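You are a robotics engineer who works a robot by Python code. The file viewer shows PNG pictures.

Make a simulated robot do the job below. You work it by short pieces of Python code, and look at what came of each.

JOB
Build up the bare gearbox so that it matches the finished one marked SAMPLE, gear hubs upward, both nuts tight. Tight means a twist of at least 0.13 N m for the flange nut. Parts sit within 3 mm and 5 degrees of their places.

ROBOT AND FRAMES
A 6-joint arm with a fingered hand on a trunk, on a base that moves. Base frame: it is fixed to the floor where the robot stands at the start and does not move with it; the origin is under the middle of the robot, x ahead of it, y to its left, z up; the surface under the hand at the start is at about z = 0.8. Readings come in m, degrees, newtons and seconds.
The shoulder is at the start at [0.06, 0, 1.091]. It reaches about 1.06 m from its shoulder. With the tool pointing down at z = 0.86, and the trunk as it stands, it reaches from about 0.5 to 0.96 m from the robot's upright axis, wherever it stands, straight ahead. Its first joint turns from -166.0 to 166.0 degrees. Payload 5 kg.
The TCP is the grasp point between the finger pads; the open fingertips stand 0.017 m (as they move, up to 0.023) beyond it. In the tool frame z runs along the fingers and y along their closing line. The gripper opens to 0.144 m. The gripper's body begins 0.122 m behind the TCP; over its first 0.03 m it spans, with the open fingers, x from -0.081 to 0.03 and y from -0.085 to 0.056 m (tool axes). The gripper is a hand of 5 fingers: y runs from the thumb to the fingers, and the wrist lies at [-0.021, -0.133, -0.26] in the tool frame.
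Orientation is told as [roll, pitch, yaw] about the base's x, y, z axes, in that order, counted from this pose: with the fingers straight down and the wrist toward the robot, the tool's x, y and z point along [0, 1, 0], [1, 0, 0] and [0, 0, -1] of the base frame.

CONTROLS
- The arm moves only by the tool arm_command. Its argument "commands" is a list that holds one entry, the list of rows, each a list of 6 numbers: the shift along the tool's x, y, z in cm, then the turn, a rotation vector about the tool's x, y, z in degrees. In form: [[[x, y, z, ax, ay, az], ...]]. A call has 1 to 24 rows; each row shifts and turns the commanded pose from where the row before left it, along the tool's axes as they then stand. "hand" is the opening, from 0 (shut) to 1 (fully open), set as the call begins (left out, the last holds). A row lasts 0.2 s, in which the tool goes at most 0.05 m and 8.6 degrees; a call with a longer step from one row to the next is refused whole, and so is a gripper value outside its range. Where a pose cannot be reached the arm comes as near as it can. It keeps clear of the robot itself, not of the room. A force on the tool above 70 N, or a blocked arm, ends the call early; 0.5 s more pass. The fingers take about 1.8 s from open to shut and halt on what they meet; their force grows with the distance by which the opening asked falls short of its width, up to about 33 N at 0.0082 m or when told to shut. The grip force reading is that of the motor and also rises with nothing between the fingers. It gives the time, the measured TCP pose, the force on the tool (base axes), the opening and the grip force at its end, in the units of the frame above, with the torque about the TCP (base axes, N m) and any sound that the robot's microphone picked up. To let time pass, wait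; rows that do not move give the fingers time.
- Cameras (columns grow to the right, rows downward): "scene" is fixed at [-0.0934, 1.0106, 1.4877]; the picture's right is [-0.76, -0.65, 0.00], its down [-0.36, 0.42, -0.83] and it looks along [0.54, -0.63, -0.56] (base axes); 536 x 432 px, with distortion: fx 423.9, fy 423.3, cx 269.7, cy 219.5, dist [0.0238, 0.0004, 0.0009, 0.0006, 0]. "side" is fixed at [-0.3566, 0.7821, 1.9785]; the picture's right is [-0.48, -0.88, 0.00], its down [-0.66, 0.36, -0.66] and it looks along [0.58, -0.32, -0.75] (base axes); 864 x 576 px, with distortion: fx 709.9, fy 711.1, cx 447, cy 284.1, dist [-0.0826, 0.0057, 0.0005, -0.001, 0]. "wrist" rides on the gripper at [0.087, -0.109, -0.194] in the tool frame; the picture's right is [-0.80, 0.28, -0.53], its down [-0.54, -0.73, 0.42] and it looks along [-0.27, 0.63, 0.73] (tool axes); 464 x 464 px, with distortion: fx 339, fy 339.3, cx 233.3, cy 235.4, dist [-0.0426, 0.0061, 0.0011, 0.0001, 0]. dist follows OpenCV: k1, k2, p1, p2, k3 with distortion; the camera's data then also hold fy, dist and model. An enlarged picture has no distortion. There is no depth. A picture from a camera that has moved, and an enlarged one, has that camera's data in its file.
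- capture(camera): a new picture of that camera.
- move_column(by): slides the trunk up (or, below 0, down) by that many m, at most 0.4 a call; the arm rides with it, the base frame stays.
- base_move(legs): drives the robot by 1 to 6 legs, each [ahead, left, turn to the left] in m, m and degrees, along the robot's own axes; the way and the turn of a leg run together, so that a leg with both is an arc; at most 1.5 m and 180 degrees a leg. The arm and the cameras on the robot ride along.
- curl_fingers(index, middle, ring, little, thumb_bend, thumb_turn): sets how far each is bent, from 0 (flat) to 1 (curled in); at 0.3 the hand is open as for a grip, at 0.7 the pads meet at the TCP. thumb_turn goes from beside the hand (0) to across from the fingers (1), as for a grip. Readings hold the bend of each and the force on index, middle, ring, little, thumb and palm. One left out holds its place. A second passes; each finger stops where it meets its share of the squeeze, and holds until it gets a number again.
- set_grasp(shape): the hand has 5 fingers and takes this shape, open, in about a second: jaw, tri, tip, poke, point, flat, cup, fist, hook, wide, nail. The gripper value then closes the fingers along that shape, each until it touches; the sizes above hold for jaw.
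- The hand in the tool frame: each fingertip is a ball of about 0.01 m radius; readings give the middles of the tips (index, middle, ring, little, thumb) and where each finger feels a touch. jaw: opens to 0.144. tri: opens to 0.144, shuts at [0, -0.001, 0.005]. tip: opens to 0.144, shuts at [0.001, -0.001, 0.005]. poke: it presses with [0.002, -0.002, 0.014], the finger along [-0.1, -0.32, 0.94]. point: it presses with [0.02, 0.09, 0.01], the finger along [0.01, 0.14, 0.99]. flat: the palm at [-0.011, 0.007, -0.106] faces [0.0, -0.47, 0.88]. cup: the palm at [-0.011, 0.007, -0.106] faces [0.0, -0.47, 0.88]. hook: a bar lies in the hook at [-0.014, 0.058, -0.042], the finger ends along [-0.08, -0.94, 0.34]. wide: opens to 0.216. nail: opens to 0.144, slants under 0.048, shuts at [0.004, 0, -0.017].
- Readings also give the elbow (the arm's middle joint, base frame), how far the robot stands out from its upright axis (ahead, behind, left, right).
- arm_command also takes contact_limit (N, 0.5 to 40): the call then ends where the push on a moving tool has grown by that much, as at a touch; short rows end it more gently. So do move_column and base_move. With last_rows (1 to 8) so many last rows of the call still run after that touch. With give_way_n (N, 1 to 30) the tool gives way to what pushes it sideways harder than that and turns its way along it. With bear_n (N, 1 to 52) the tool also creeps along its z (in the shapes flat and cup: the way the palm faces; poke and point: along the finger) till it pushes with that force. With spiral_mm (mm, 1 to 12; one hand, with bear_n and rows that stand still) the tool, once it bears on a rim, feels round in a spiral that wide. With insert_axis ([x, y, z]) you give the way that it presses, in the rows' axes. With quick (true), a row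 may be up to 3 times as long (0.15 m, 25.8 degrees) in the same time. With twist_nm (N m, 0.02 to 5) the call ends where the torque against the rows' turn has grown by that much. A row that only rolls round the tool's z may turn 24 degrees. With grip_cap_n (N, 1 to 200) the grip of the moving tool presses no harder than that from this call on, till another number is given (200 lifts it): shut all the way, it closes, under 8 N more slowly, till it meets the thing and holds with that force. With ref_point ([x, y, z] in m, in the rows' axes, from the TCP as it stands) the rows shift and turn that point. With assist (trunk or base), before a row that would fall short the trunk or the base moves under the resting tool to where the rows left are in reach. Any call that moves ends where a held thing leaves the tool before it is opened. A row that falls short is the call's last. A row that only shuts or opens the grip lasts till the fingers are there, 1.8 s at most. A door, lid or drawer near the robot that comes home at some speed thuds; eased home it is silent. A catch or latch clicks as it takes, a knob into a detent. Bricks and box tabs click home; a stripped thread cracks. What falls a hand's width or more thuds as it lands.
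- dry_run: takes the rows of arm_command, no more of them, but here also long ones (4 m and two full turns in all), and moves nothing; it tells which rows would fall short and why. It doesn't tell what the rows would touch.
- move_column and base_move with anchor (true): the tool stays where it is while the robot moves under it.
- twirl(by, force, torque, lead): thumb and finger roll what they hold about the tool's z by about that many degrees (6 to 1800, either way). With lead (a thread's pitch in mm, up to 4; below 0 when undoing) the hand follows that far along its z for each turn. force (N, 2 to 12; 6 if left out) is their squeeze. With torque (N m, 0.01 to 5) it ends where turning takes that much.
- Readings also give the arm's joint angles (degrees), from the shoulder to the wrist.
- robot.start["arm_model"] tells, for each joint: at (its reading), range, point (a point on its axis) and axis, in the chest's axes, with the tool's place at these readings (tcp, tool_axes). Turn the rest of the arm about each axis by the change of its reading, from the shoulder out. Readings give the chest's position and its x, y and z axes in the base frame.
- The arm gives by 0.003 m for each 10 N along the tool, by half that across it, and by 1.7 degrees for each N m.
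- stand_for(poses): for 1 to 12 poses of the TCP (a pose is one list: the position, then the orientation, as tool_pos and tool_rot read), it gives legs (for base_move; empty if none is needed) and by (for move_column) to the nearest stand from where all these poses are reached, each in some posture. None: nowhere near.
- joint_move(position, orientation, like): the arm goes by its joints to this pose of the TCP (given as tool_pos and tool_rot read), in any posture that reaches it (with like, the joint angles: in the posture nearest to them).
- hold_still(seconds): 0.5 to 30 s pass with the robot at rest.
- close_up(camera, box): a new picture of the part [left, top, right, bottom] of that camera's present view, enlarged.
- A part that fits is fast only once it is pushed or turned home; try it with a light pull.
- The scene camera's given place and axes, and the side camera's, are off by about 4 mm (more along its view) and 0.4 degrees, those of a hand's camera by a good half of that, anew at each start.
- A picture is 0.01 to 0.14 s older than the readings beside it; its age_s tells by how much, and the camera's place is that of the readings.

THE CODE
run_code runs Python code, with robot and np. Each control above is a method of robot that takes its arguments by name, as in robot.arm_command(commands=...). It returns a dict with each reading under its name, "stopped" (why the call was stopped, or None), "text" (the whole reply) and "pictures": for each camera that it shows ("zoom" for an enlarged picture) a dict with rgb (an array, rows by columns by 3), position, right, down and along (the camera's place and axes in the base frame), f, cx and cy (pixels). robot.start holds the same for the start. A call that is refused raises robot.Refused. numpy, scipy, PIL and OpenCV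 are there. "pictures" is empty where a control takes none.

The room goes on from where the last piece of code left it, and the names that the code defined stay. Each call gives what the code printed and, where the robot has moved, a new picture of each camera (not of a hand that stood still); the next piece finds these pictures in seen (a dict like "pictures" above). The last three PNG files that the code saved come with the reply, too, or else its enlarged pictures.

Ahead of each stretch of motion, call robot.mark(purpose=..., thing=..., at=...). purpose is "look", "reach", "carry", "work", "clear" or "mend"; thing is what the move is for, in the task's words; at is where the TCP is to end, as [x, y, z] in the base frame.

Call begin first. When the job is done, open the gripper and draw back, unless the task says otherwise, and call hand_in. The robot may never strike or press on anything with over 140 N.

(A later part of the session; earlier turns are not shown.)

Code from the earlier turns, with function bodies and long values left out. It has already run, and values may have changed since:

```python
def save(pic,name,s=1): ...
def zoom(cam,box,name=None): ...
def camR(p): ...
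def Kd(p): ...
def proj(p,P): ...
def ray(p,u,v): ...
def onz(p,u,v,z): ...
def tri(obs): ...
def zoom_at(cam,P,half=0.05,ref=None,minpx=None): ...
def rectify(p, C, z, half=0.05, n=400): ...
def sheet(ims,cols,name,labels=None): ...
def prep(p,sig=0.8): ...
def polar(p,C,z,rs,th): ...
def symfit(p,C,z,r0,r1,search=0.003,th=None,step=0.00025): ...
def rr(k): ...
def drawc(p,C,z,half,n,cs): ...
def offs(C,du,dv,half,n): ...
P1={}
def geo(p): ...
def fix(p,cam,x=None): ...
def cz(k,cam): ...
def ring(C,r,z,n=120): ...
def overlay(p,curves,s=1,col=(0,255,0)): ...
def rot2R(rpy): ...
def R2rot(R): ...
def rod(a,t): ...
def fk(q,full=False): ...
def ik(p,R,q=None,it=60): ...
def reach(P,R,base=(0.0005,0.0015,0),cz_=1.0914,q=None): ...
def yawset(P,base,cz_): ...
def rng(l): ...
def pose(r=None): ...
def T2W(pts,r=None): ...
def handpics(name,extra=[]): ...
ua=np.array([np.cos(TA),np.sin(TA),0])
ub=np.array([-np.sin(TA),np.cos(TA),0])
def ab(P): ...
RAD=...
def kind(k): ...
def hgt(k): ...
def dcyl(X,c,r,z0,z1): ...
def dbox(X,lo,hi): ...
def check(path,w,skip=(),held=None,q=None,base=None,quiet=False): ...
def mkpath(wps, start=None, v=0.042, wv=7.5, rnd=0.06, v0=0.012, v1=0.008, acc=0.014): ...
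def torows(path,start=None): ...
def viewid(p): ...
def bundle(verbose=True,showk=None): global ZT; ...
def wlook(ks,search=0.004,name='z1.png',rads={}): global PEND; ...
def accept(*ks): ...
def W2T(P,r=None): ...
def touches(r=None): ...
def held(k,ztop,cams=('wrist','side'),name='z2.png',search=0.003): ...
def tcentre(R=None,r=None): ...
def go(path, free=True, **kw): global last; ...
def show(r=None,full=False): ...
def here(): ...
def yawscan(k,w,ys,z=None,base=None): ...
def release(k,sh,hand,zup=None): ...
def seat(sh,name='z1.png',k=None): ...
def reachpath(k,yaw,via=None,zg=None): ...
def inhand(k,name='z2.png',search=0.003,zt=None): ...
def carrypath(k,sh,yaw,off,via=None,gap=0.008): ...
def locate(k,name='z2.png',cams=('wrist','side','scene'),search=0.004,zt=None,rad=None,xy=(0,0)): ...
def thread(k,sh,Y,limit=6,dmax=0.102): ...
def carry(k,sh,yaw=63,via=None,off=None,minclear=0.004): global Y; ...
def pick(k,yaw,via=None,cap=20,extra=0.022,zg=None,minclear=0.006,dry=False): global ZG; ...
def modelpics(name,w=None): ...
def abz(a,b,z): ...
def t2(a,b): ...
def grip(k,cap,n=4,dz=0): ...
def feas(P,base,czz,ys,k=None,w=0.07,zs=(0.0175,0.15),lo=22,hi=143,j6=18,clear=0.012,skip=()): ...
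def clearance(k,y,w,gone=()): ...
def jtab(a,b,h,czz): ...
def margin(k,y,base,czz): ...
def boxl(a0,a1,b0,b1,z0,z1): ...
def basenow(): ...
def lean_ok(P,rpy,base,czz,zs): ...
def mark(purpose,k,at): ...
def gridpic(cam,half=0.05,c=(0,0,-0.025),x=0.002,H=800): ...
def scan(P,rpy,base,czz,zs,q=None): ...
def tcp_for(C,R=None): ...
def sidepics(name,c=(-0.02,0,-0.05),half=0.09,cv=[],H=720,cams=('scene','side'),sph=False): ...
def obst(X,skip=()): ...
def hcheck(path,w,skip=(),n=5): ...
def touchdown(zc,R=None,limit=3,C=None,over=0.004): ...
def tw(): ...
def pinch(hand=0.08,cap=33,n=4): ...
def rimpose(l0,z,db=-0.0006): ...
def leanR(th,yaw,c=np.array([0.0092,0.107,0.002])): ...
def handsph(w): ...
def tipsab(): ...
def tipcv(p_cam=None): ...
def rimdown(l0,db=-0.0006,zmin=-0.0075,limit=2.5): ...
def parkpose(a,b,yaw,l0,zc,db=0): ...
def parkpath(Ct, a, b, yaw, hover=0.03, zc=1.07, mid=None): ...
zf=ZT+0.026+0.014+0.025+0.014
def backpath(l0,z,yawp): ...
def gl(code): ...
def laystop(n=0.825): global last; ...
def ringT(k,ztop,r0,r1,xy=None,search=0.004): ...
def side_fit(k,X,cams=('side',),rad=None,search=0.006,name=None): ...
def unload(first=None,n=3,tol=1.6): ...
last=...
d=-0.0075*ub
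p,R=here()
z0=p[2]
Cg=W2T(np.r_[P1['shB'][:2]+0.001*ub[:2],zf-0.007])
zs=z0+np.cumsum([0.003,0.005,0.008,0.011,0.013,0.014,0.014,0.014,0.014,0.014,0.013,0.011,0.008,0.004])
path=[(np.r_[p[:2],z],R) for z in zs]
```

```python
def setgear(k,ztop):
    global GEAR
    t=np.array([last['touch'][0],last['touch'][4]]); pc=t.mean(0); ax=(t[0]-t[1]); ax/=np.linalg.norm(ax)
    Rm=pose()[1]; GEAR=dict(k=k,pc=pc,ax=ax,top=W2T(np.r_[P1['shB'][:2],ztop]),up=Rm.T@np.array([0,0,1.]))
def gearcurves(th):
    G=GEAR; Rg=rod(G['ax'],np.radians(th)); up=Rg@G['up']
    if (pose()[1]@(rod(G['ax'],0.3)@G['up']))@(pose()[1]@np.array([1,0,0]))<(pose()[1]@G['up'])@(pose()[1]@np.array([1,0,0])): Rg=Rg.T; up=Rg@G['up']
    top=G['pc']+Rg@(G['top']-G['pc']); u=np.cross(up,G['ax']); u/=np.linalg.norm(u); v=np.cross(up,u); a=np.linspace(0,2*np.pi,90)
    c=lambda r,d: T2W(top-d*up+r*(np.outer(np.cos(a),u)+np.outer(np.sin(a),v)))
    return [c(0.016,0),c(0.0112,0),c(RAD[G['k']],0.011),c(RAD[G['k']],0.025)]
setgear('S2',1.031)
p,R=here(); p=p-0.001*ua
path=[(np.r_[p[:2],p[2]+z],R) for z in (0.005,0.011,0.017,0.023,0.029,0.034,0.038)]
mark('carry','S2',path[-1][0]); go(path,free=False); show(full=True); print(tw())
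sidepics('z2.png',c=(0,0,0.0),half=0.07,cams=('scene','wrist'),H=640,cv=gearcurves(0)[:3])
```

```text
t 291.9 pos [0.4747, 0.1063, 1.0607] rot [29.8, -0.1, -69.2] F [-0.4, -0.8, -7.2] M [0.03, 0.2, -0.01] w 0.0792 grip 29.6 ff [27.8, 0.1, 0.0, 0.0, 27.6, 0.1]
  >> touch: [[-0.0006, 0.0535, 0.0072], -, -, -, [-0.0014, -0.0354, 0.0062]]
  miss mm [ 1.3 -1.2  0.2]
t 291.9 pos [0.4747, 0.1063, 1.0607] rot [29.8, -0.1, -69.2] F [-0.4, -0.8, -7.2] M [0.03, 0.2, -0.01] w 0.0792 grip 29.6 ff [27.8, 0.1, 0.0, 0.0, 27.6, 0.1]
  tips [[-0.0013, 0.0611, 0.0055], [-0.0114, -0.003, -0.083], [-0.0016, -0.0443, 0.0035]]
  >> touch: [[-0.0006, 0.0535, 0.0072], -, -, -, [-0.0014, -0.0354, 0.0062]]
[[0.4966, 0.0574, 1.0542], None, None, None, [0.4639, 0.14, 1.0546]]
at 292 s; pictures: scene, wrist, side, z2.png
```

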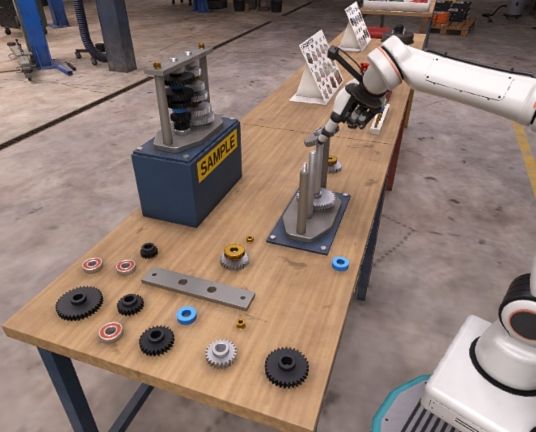

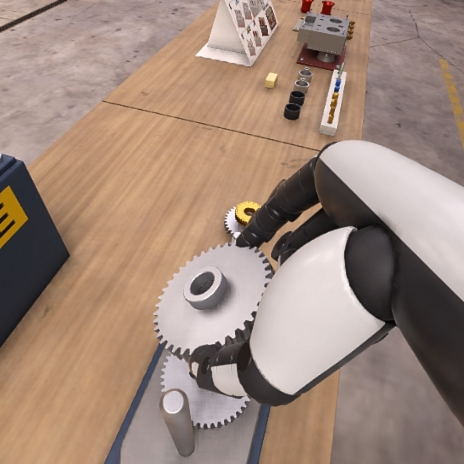

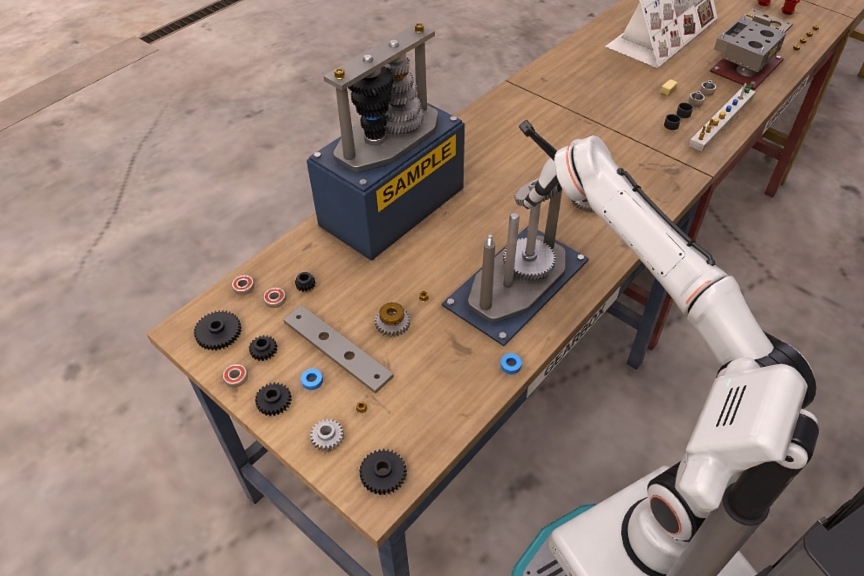

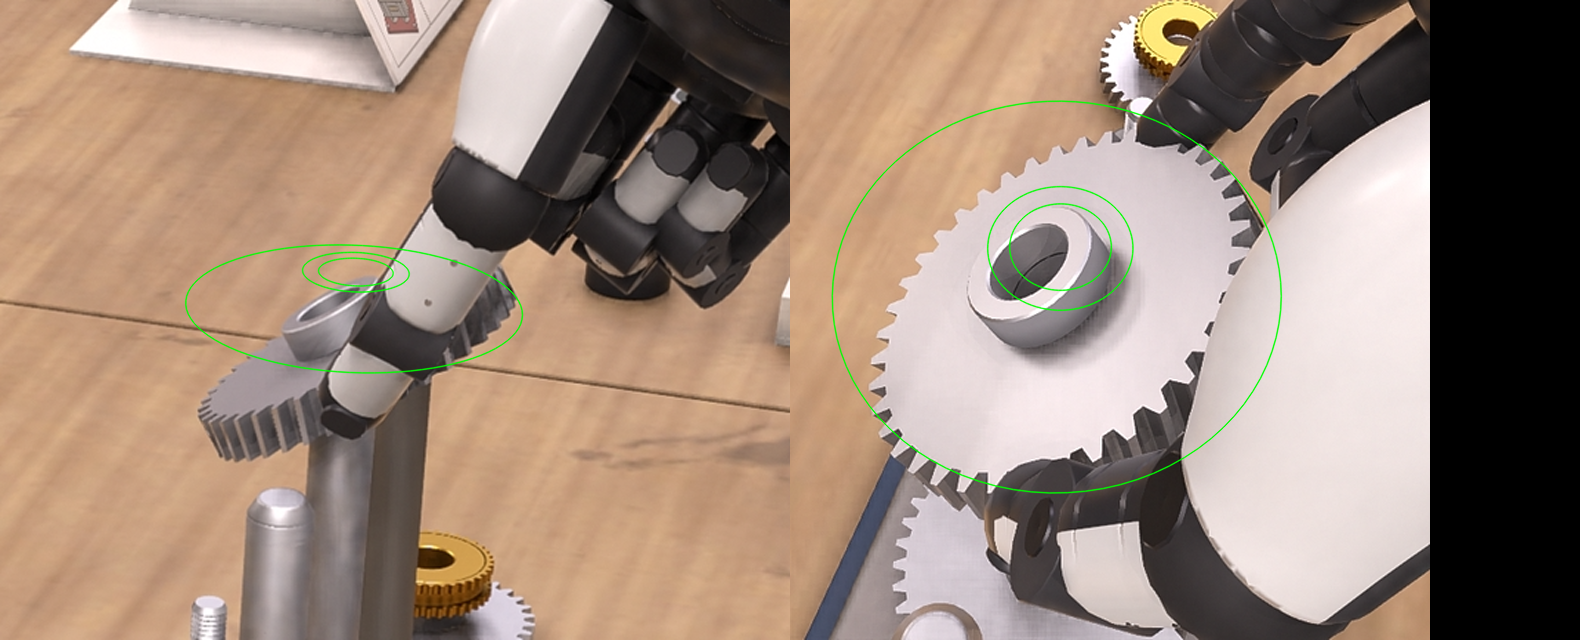

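```python
from scipy.optimize import minimize
from scipy.ndimage import map_coordinates, gaussian_filter
def gearpose(x):
    # x: tilt about the pinch line (deg), shift in the tool frame (mm), roll (deg)
    G=GEAR; s=1 if (rod(G['ax'],0.3)@G['up'])[0]>G['up'][0] else -1
    Rg=rod(G['ax'],s*np.radians(x[0])); up=Rg@G['up']; u=np.cross(up,G['ax']); u/=np.linalg.norm(u)
    top=G['pc']+Rg@(G['top']-G['pc'])+np.array(x[1:4])*1e-3
    up=rod(u,np.radians(x[4]))@up; return top,up,u,np.cross(up,u)
def gcurves(x):
    top,up,u,v=gearpose(x); a=np.linspace(0,2*np.pi,90)
    c=lambda r,d: T2W(top-d*up+r*(np.outer(np.cos(a),u)+np.outer(np.sin(a),v)))
    return [c(0.016,0),c(0.0108,0),c(RAD[GEAR['k']],0.011),c(RAD[GEAR['k']],0.025)]
def gshow(x,name='z2.png',cams=('scene','side','wrist')):
    top,up,u,v=gearpose(x); sidepics(name,c=top-0.015*up,half=0.065,cams=cams,H=560,cv=gcurves(x))
gshow([29,0,0,0,0])
```

```text
at 292 s; pictures: none, as the robot has not moved
```

```python
gshow([29,0,0,0,0],'z3.png',cams=('scene','wrist'))
```

```text
at 292 s; pictures: z3.png
```

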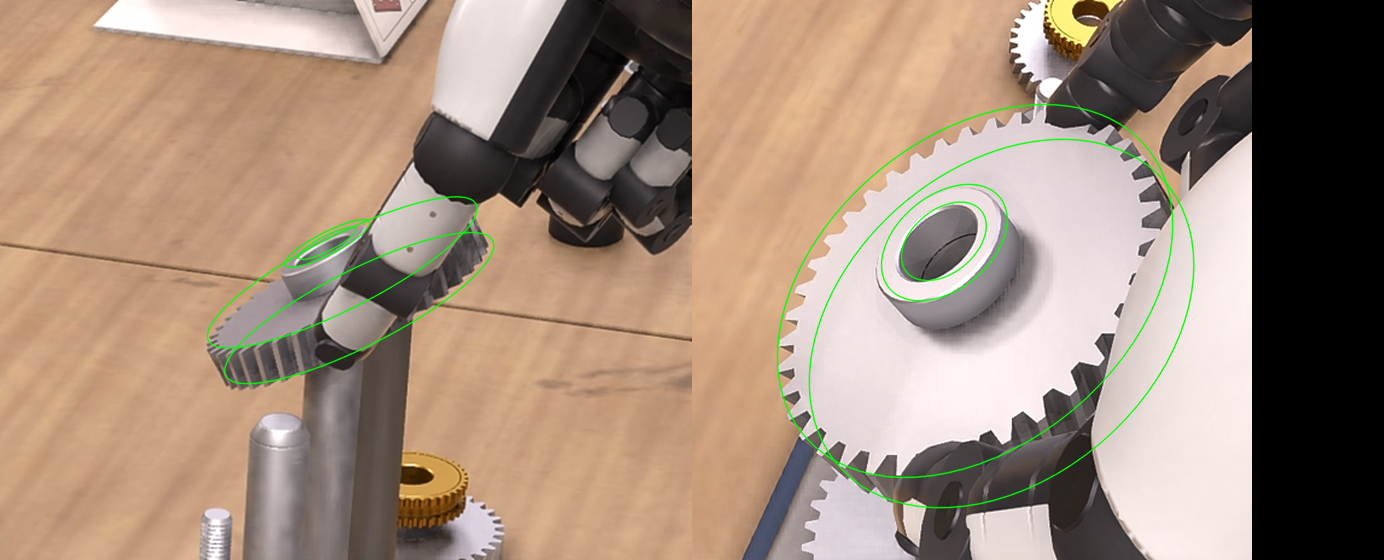

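```python
last=robot.hold_still(seconds=0.5); print(last['mean force'],last['moment'])
p,R=here()
go([(p-[0,0,z],R) for z in (0.003,0.007,0.011,0.014)],free=False); print(tw())
gshow([12,0,0,0,0],'z3.png',cams=('scene','wrist'))
```

```text
[0.67, 0.14, -7.65] [0.04, 0.09, -0.02]
t 293.7 pos [0.474, 0.1092, 1.0448] rot [30.2, 0.0, -68.9] F [5.7, 2.9, -6.9] M [0.08, -0.01, 0.06] w 0.0802 grip 32.6 ff [29.5, 0.0, 0.1, 0.0, 29.8, 0.1]
  >> touch: [[-0.0004, 0.0536, 0.0073], -, -, -, [0.0012, -0.0358, 0.0053]]
  miss mm [ 0.6  1.7 -1.7]
[[0.4964, 0.0604, 1.0383], None, None, None, [0.4646, 0.1439, 1.0408]]
at 294 s; pictures: scene, wrist, side, z3.png
```

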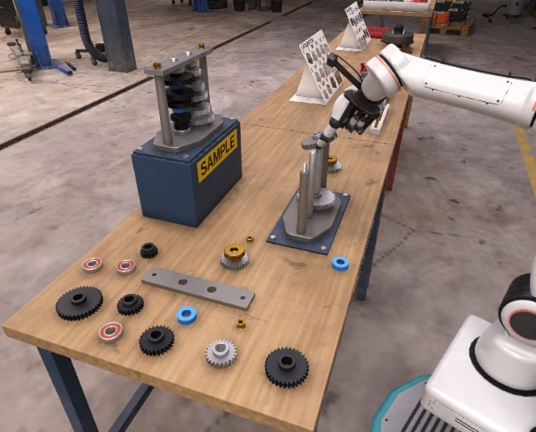

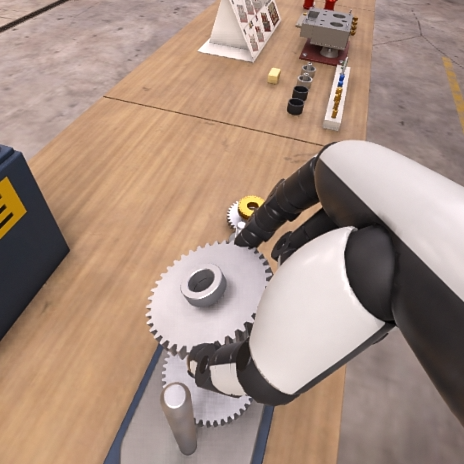

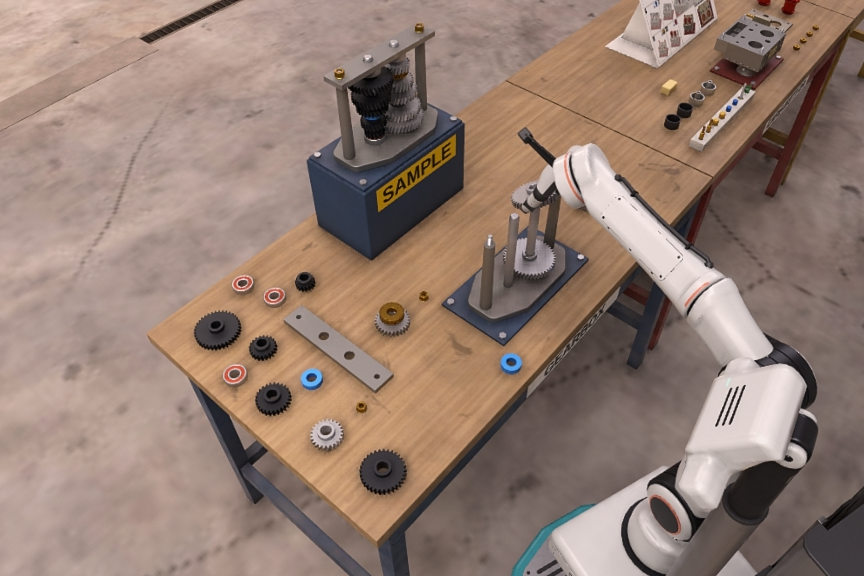

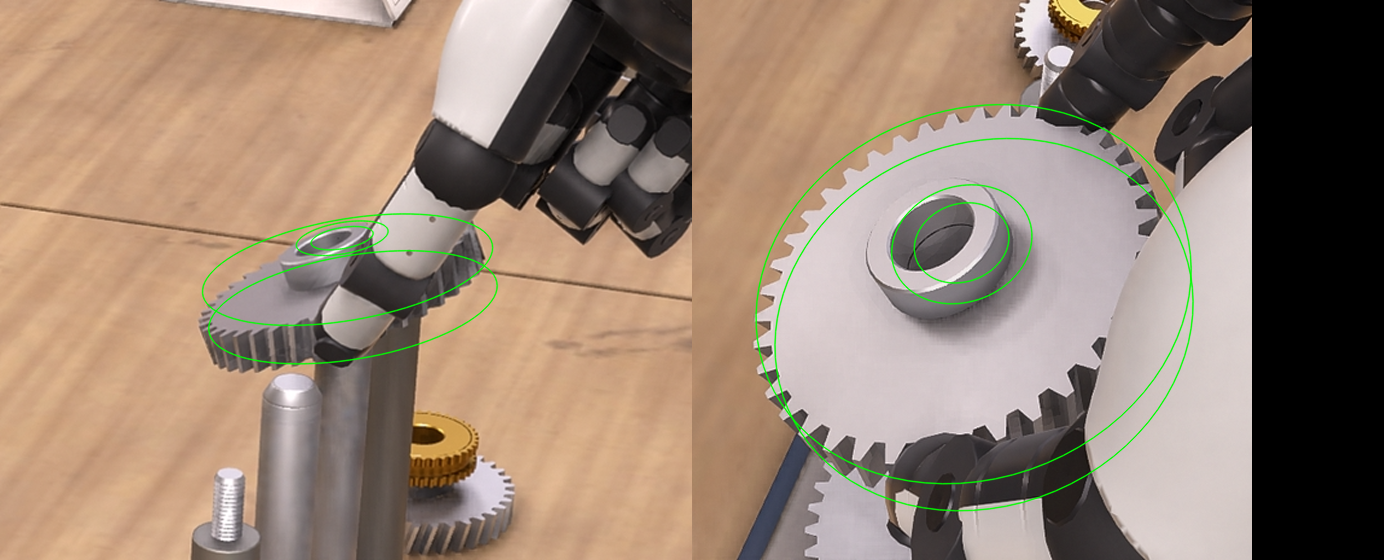

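```python
p,R=here(); pc=GEAR['pc']; C=p+R@pc; y=R2rot(R)[2]
def aboutpc(C,lean,yaw): Rn=rot2R([lean,0,yaw]); return (C-Rn@GEAR['pc'],Rn)
path=[aboutpc(C+[0,0,z],ln,y) for z,ln in ((0.003,30),(0.007,29.5),(0.009,27),(0.009,24),(0.009,21),(0.009,18),(0.009,16),(0.009,15))]
hcheck(path,0.088,skip=('on_S2',)); t=robot.dry_run(commands=[torows(path,here())])['text']; print(t[:40]); assert t.startswith('every')
go(path,free=False); print(tw(), last['touch'])
gshow([10,0,0,0,0],'z3.png',cams=('scene','wrist'))
```

```text
[('shA', (0.0087, 0, 10)), ('postR', (0.0223, 0, 0)), ('shB', (0.0289, 0, 0)), ('postL', (0.0751, 0, 11)), ('on_S1', (0.1722, 0, 0))]
every row is in reach
fingertips at the 
t 295.7 pos [0.4765, 0.108, 1.0577] rot [15.6, 0.2, -69.1] F [4.3, 1.3, -2.5] M [0.06, -0.12, 0.05] w 0.0797 grip 31.5 ff [29.3, 0.0, 0.0, 0.0, 29.3, 0.1]
  >> touch: [[0.0018, 0.0545, 0.0059], -, -, -, [0.0003, -0.036, 0.0055]]
  miss mm [1.7 0.  1.9]
[[0.499, 0.0583, 1.0523], None, None, None, [0.4653, 0.1423, 1.0526]] [[0.0018, 0.0545, 0.0059], None, None, None, [0.0003, -0.036, 0.0055]]
at 296 s; pictures: scene, wrist, side, z3.png
```

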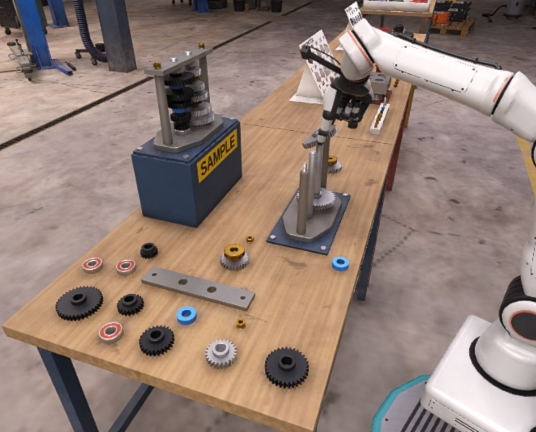

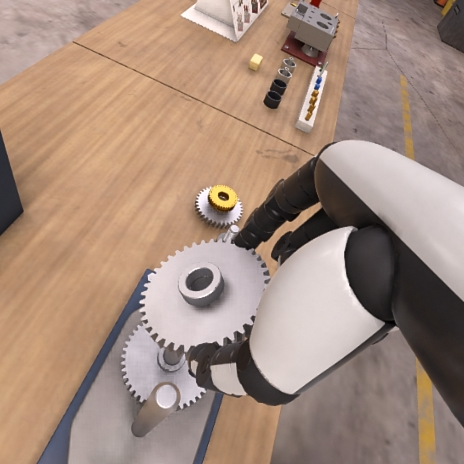

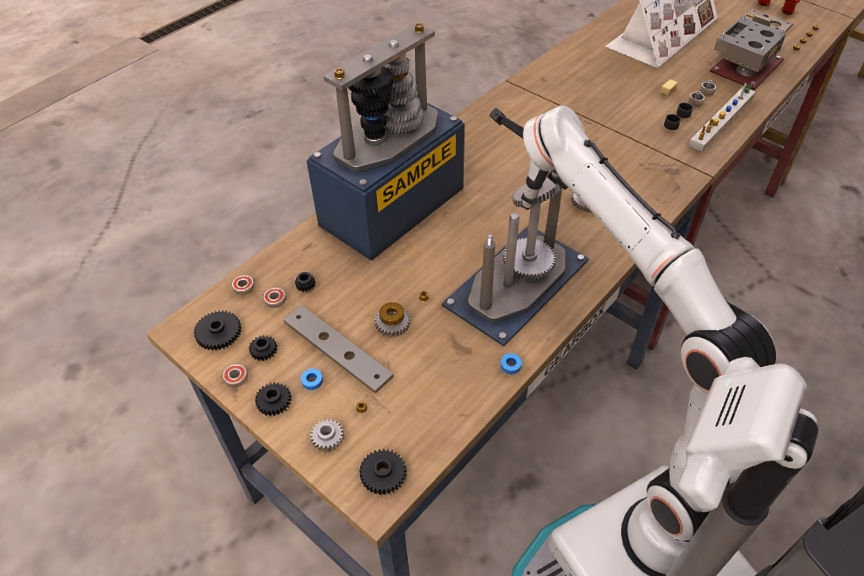

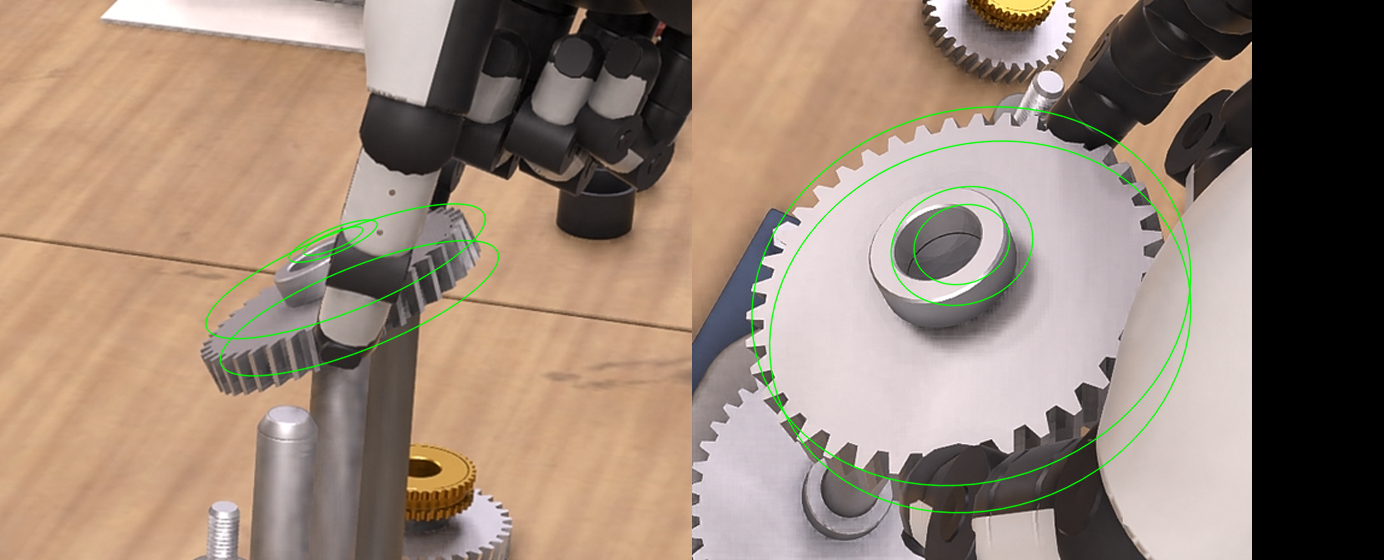

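```python
gshow([15,3.0,0,1.2,0],'z3.png',cams=('scene','wrist')); print(last['fingertips'], GEAR)
top,up,u,v=gearpose([15,3.0,0,1.2,0]); t=np.array([last['touch'][0],last['touch'][4]]); u=u*np.sign(u[0])
print('contacts: below face',((top-0.011*up-t)@up*1000).round(1),' from centre',((top-t)@u*1000).round(1))
rim=top-0.011*up-0.04775*u; print('near rim top edge',rim.round(4))
```

```text
[[0.0002, 0.0592, 0.0062], [-0.0114, -0.003, -0.083], [-0.0365, -0.0061, -0.0927], [-0.0518, -0.0076, -0.0998], [-0.0017, -0.0431, 0.0043]] {'k': 'S2', 'pc': array([-0.00135,  0.00885,  0.00545]), 'ax': array([0.01649716, 0.99972781, 0.01649716]), 'top': array([ 0.01796859,  0.00778584, -0.00185189]), 'up': array([ 0.50150997, -0.00174533, -0.8651501 ])}
contacts: below face [4.7 4.8]  from centre [14.6 13.8]
near rim top edge [-0.0193  0.0089 -0.0215]
at 296 s; pictures: z3.png
```

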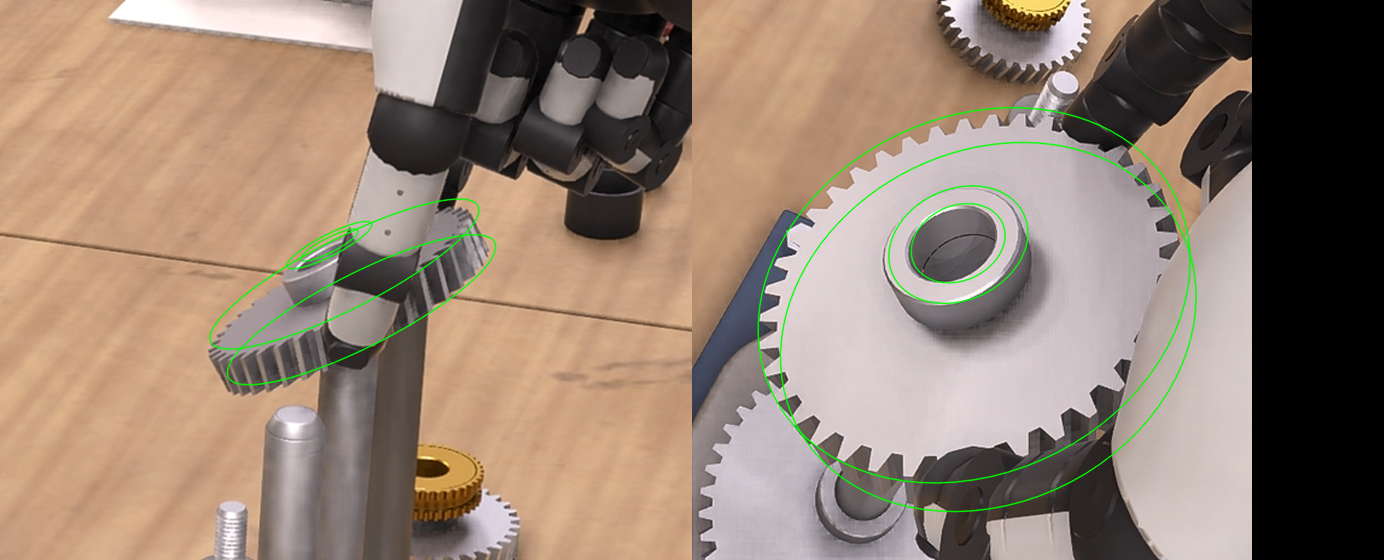

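```python
p,R=here(); go([(p+[0,0,0.0015],R),(p+[0,0,0.0025],R)],free=False)
laystop(0.853); print(last['touch'])
gshow([16,2.0,0,2.6,0],'z3.png',cams=('scene','wrist'))
```

```text
t 296.6 pos [0.4776, 0.1072, 1.0565] rot [15.3, 0.1, -69.0] F [5.2, 1.7, -7.9] M [0.11, -0.05, 0.07] w 0.0796 grip 31.2 ff [28.6, 0.0, 0.0, 0.0, 28.5, 0.0]
  >> touch: [[0.0018, 0.0537, 0.0075], -, -, -, [0.0005, -0.0352, 0.0049]]
  miss mm [ 2.8 -0.8 -1.8]
[0.42, 0.94, 1.0, 1.0, 0.57, 1.0] [28.8, 0.0, 0.0, 0.1, 28.3, 0.0] [4.2, 1.7, -6.2]
[0.42, 0.91, 1.0, 1.0, 0.57, 1.0] [28.8, 0.0, 0.0, 0.0, 28.3, 0.0] [6.0, 1.8, -7.2]
[0.42, 0.87, 1.0, 1.0, 0.57, 1.0] [28.8, 0.0, 0.1, 0.0, 28.3, 0.1] [4.9, 1.7, -6.2]
[0.42, 0.85, 1.0, 1.0, 0.57, 1.0] [28.7, 2.8, 0.1, 0.0, 27.7, 0.1] [4.8, 1.2, -6.1]
t 300.2 pos [0.4764, 0.108, 1.0579] rot [15.3, 0.1, -69.1] F [4.8, 1.2, -6.1] M [0.09, -0.03, 0.05] w 0.0879 grip 30.2 ff [28.7, 2.8, 0.1, 0.0, 27.7, 0.1]
  tips [[0.0009, 0.0604, 0.0058], [-0.0129, -0.0196, -0.0398], [-0.0017, -0.0431, 0.0043]]
  >> mean force: [5.0, 2.14, -6.33]
  >> touch: [[0.0016, 0.0538, 0.0074], [-0.015, 0.0046, -0.0176], -, -, [-0.0002, -0.036, 0.0048]]
   index l,b,z-face mm 10.1 -51.6 173.3
   middle l,b,z-face mm 35.9 28.2 213.8
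   thumb l,b,z-face mm 13.6 51.9 174.3
[[0.4989, 0.059, 1.0511], [0.4602, 0.0969, 1.0709], None, None, [0.4646, 0.142, 1.0533]]
[[0.0016, 0.0538, 0.0074], [-0.015, 0.0046, -0.0176], None, None, [-0.0002, -0.036, 0.0048]]
at 300 s; pictures: scene, wrist, side, z3.png
```

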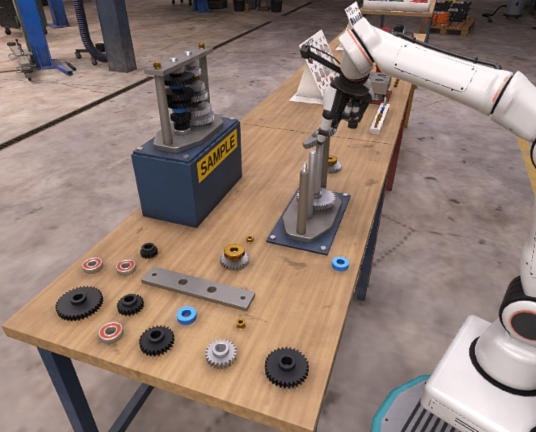

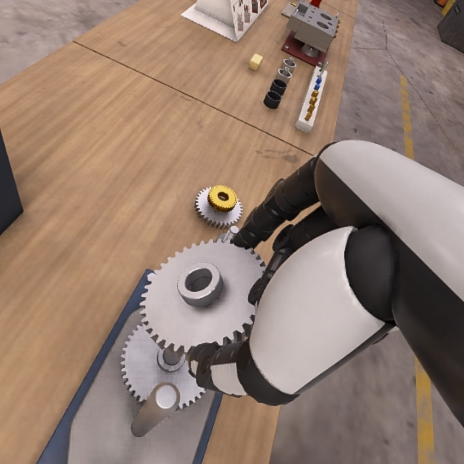

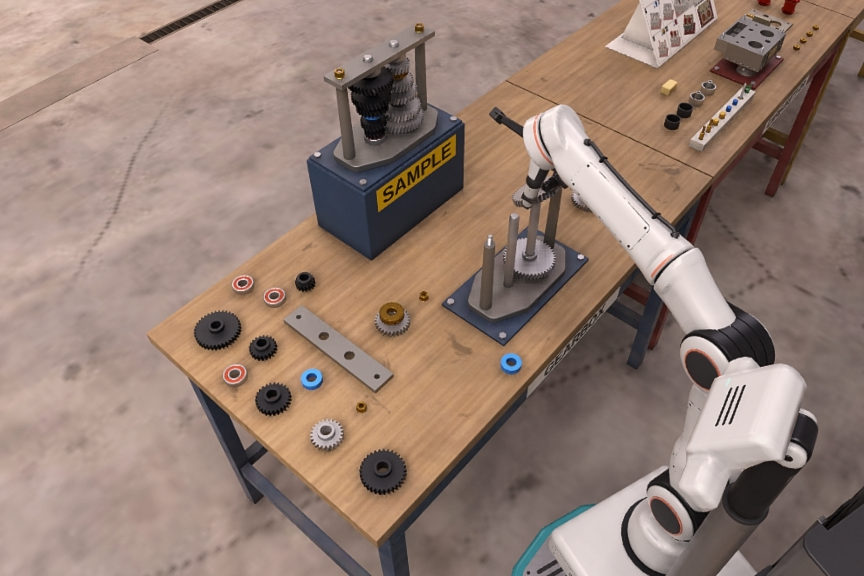

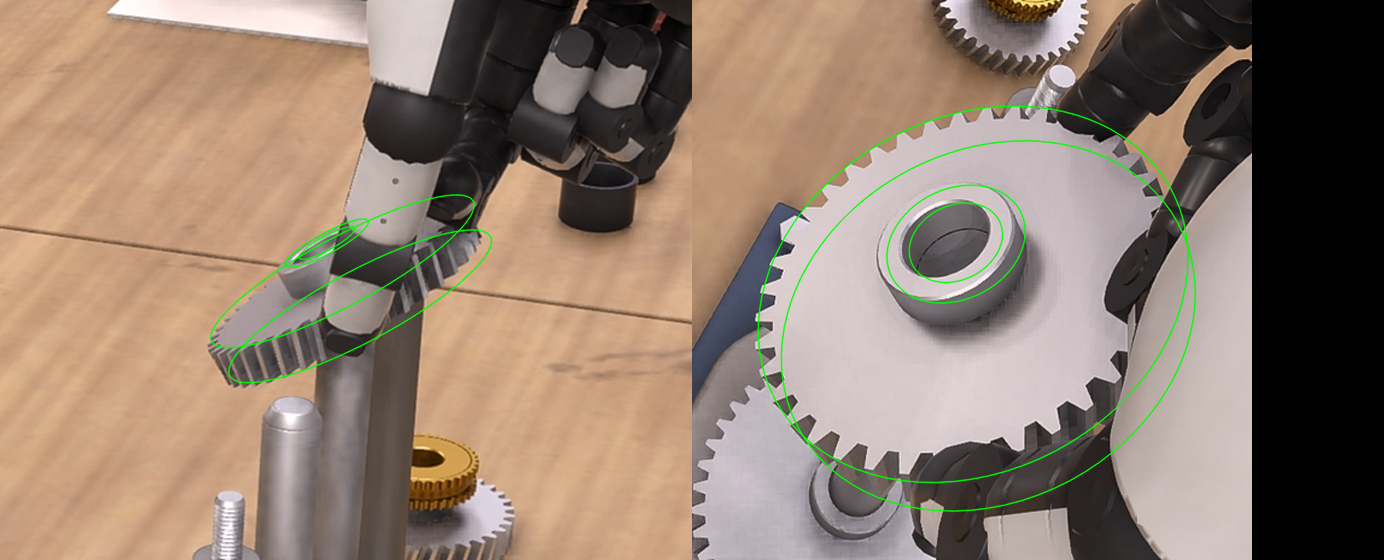

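```python
p,R=here(); pm,Rm=pose(); print(p-pm, R2rot(R))
E0=np.r_[(P1['shB']+0.0075*ua)[:2],1.0285]; Et=R.T@(E0-p); l0_=R2rot(R)[0]; yw=R2rot(R)[2]
def piv(dphi,da,dz):
    Rn=rot2R([l0_+dphi,0,yw]); return (E0+da*ua+[0,0,dz]-Rn@Et,Rn)
path=[piv(*x) for x in ((2,0.0003,-0.0005),(6,0.0008,-0.001),(11,0.0014,-0.002),(16,0.002,-0.003),(21,0.0028,-0.0045),(25,0.0036,-0.006),(28,0.0045,-0.008),(30,0.0052,-0.011),(30.5,0.0056,-0.015),(30.5,0.0056,-0.02))]
check(path,0.086,skip=('on_S2',)); print(robot.dry_run(commands=[torows(path,here())])['text'][:300])
pe,Re=path[-1]; down=[(pe-[0,0,z],Re) for z in (0.03,0.06,0.09,0.12,0.135)]
check(path+down,0.086,skip=('on_S2',)); print(robot.dry_run(commands=[torows(path+down,here())])['text'][:600])
print([np.round(ab(x[0]+x[1]@GEAR['pc'])-ab(P1['shB']),4).tolist()+[round((x[0]+x[1]@GEAR['pc'])[2],4)] for x in path])
```

```text
[-1.60702444e-03 -1.89273415e-05  3.62644743e-04] [ 15.           0.         -69.11042479]
rows 10 ik err 0.0000 max dq [1. 4. 0. 6. 3. 8. 6.] q end [  1. -17.   0. 113. -47.  43.  93.] 
  nearest [('shA', (0.0015, 9, 10)), ('postR', (0.0172, 9, 0)), ('shB', (0.0257, 9, 0)), ('postL', (0.07, 9, 11))]
every row is in reach
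fingertips at the last pose, as now bent (base frame): [[0.495, 0.051, 1.019], [0.427, 0.11, 1.042], [0.381, 0.078, 1.062], [0.365, 0.074, 1.056], [0.456, 0.146, 1.02]]
rows 15 ik err 0.0000 max dq [1. 4. 0. 6. 7. 8. 9.] q end [  1. -13.   0. 129. -69.  27. 127.] 
  nearest [('shA', (0.0015, 14, 10)), ('postR', (0.0137, 14, 1)), ('on_S1', (0.0207, 14, 0)), ('shB', (0.0257, 14, 0))]
every row is in reach
fingertips at the last pose, as now bent (base frame): [[0.495, 0.051, 0.885], [0.427, 0.111, 0.907], [0.381, 0.078, 0.927], [0.365, 0.074, 0.921], [0.456, 0.146, 0.885]]
[[-0.0148, 0.0005, np.float64(1.0514)], [-0.0158, 0.0005, np.float64(1.0492)], [-0.017, 0.0005, np.float64(1.0461)], [-0.018, 0.0004, np.float64(1.0427)], [-0.0186, 0.0004, np.float64(1.0388)], [-0.0188, 0.0004, np.float64(1.0352)], [-0.0185, 0.0004, np.float64(1.0316)], [-0.0182, 0.0004, np.float64(1.0276)], [-0.0179, 0.0004, np.float64(1.0233)], [-0.0179, 0.0004, np.float64(1.0183)]]
at 300 s; pictures: scene, wrist, side
```

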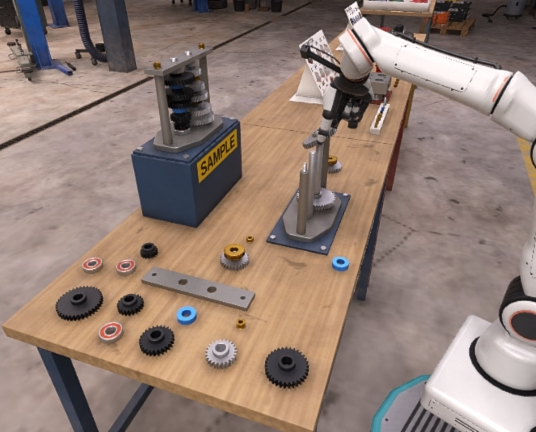

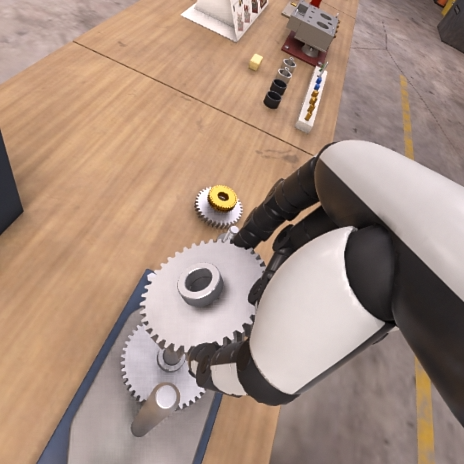

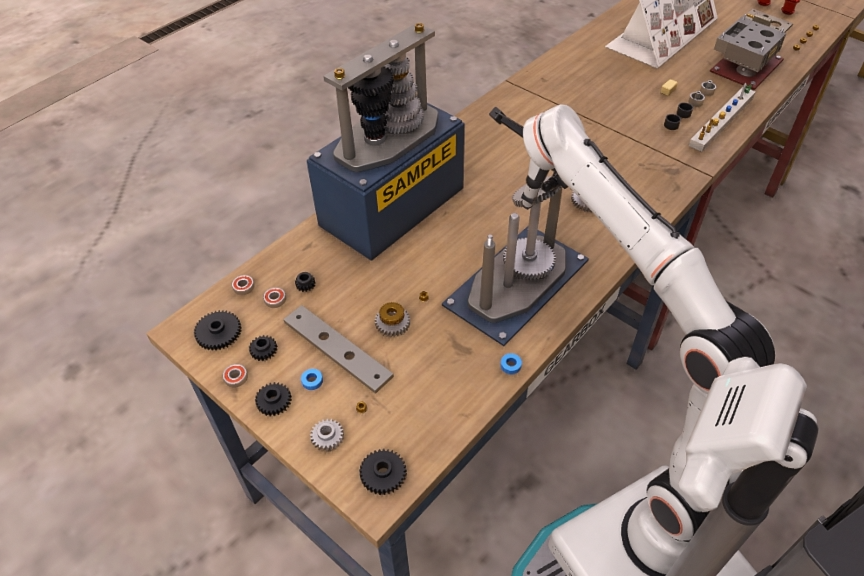

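```python
mark('carry','S2',path[-1][0])
last=robot.curl_fingers(middle=0.885); show(full=True)
go(path[:4],free=False); print(last['touch'])
gshow([16.5,3.5,0,2.0,0],'z3.png',cams=('scene','wrist'))
```

```text
t 301.1 pos [0.4766, 0.1095, 1.0585] rot [15.3, 0.2, -68.9] F [3.7, 3.9, -5.5] M [0.17, 0.02, 0.07] w 0.0884 grip 22.3 ff [21.5, 0.0, 0.0, 0.0, 23.5, 0.0]
  tips [[0.001, 0.0652, 0.0068], [-0.0133, -0.0192, -0.0503], [-0.0007, -0.0384, 0.0037]]
  >> mean force: [3.99, 2.66, -6.2]
  >> touch: [[0.0027, 0.0583, 0.0058], -, -, -, [-0.0003, -0.0312, 0.0049]]
t 302.3 pos [0.4702, 0.1046, 1.0501] rot [31.4, 0.2, -68.8] F [0.3, 0.1, -0.2] M [0.09, -0.06, 0.01] w 0.0884 grip 23.6 ff [23.8, 0.0, 0.0, 0.0, 24.4, 0.0]
  >> touch: [[0.0018, 0.059, 0.0063], -, -, -, [-0.0006, -0.0303, 0.0048]]
  miss mm [ 0.4 -1.5  2. ]
[[0.0018, 0.059, 0.0063], None, None, None, [-0.0006, -0.0303, 0.0048]]
at 302 s; pictures: scene, wrist, side, z3.png
```

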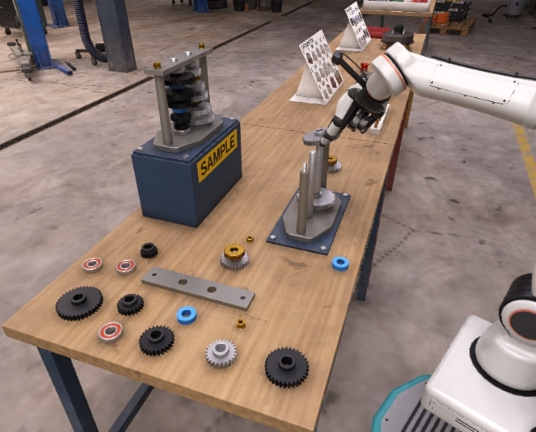

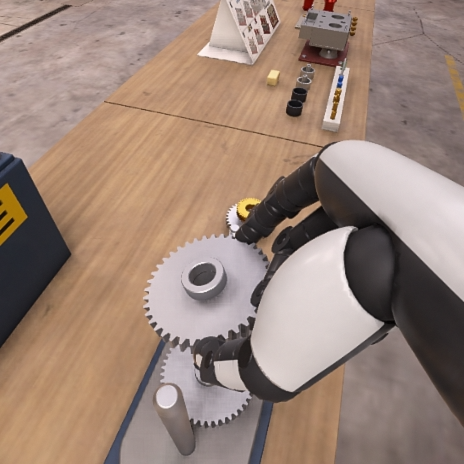

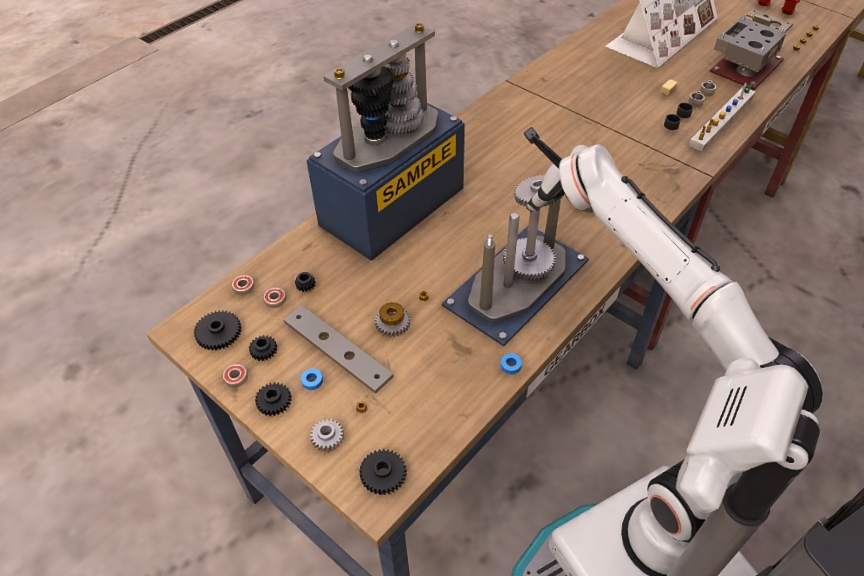

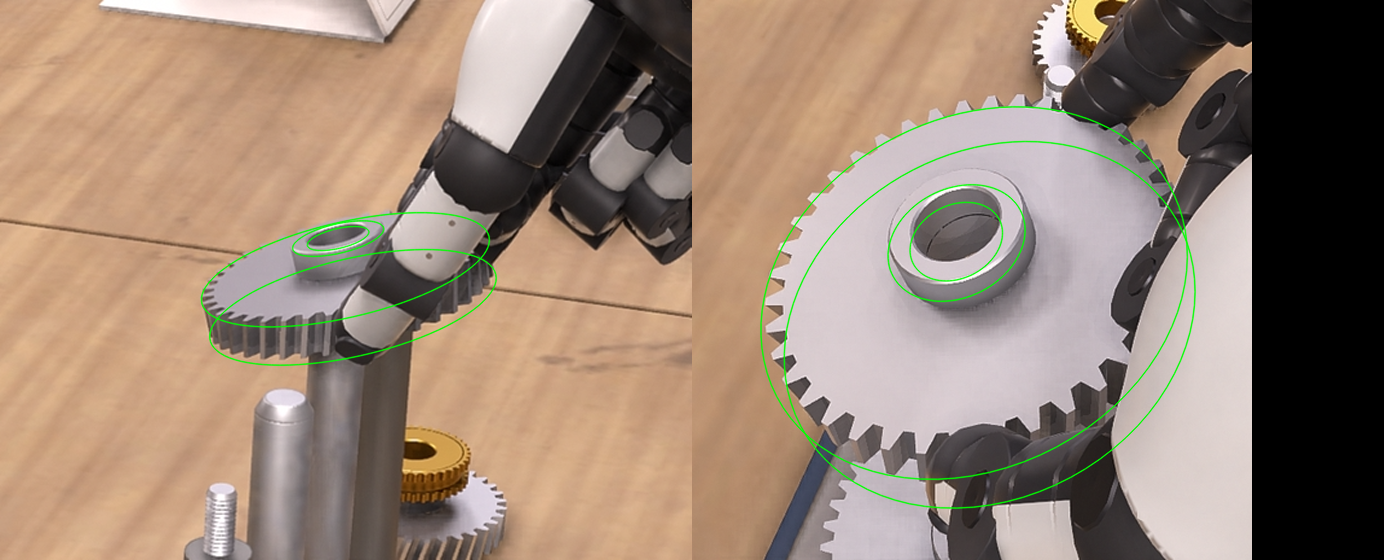

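```python
x=[15.5,3.3,5.5,2.0,1.0]
gshow(x,'z3.png',cams=('scene','wrist')); gshow(x,'z1.png',cams=('side',))
top,up,u,v=gearpose(x); cb=T2W(top-0.025*up)[0]; upw=pose()[1]@up
print('bore bottom a,b,z',(ab(cb)-ab(P1['shB'])).round(4),cb[2].round(4),'tilt a,b',np.degrees(upw@ua),np.degrees(upw@ub), last['fingertips'])
```

```text
bore bottom a,b,z [-0.0037 -0.0049] 1.0328 tilt a,b 14.079746382384307 -0.5884559183035017 [[0.0012, 0.0656, 0.0044], [-0.0133, -0.0192, -0.0503], [-0.0365, -0.0061, -0.0927], [-0.0518, -0.0076, -0.0998], [-0.0018, -0.0379, 0.004]]
at 302 s; pictures: z3.png, z1.png
```

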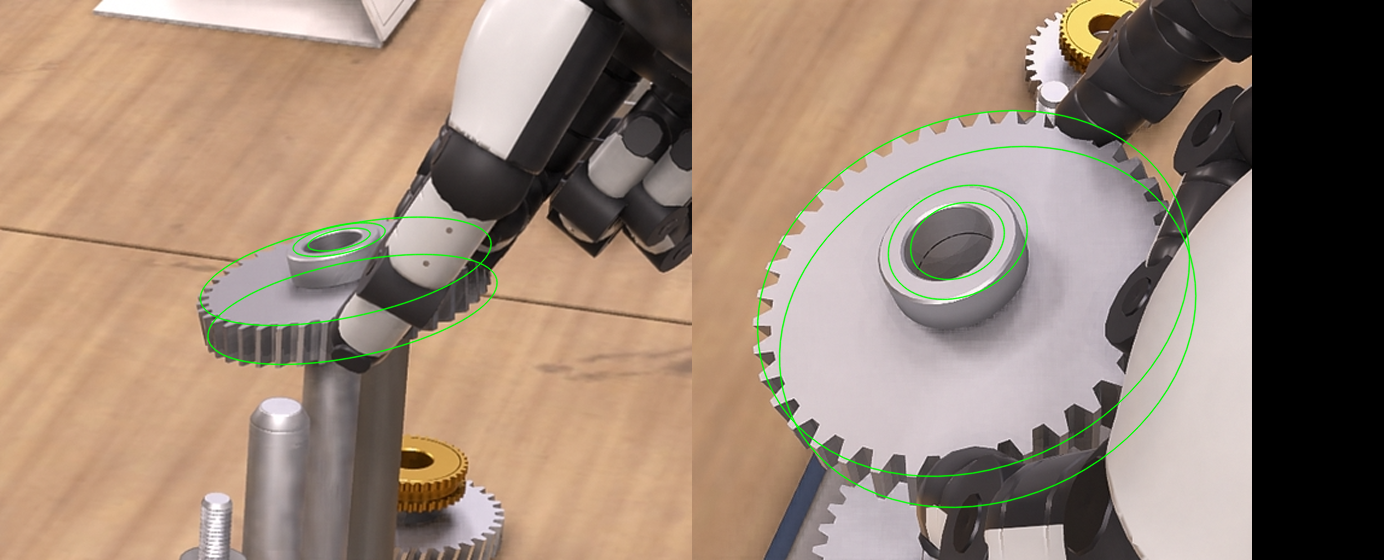

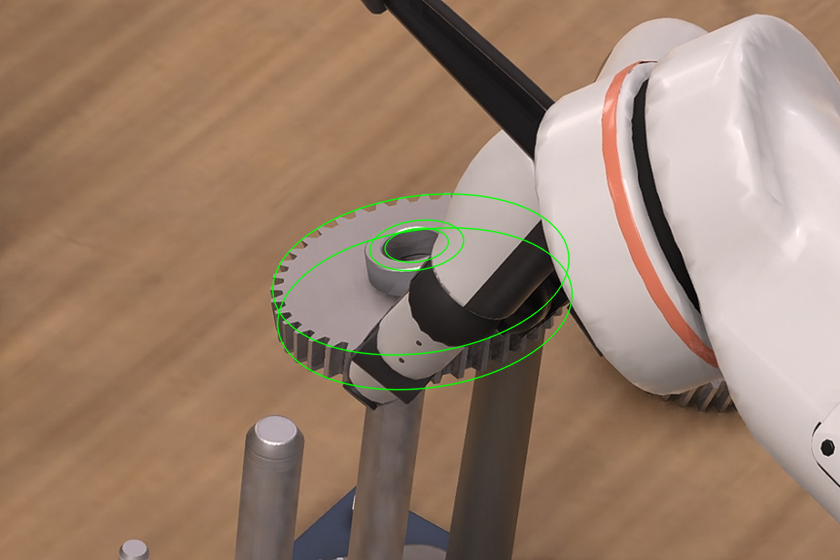

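```python
pa,Ra=here(); off=pa-piv(16,0.002,-0.003)[0]; print(off)
def piv2(dphi,da,dz,db):
    P_,R_=piv(dphi,da,dz); return (P_+off+db*ub,R_)
path2=[piv2(*x) for x in ((17,0.0025,-0.0025,0.003),(19,0.003,-0.003,0.0055),(23,0.0036,-0.005,0.006),(26,0.0042,-0.007,0.006),(28,0.0048,-0.010,0.006),(29,0.005,-0.014,0.0055),(29,0.005,-0.019,0.0055),(29,0.005,-0.024,0.0055))]
go(path2,free=False); print(last['touch'],tw())
gshow([15,4,5.5,2.3,1],'z3.png',cams=('scene','wrist'))
```

```text
[0. 0. 0.]
t 304.4 pos [0.4671, 0.1103, 1.0195] rot [43.9, 0.1, -68.9] F [-2.2, 3.0, -5.0] M [0.08, -0.03, 0.06] w 0.0881 grip 24.7 ff [23.2, 0.0, 0.0, 0.0, 26.4, 0.1]
  >> touch: [[0.0009, 0.0605, 0.0058], -, -, -, [-0.0035, -0.029, 0.0055]]
  miss mm [ 0.5 -0.4 -0.4]
[[0.0009, 0.0605, 0.0058], None, None, None, [-0.0035, -0.029, 0.0055]] [[0.4932, 0.0555, 1.0158], None, None, None, [0.4579, 0.1378, 1.0132]]
at 304 s; pictures: scene, wrist, side, z3.png
```

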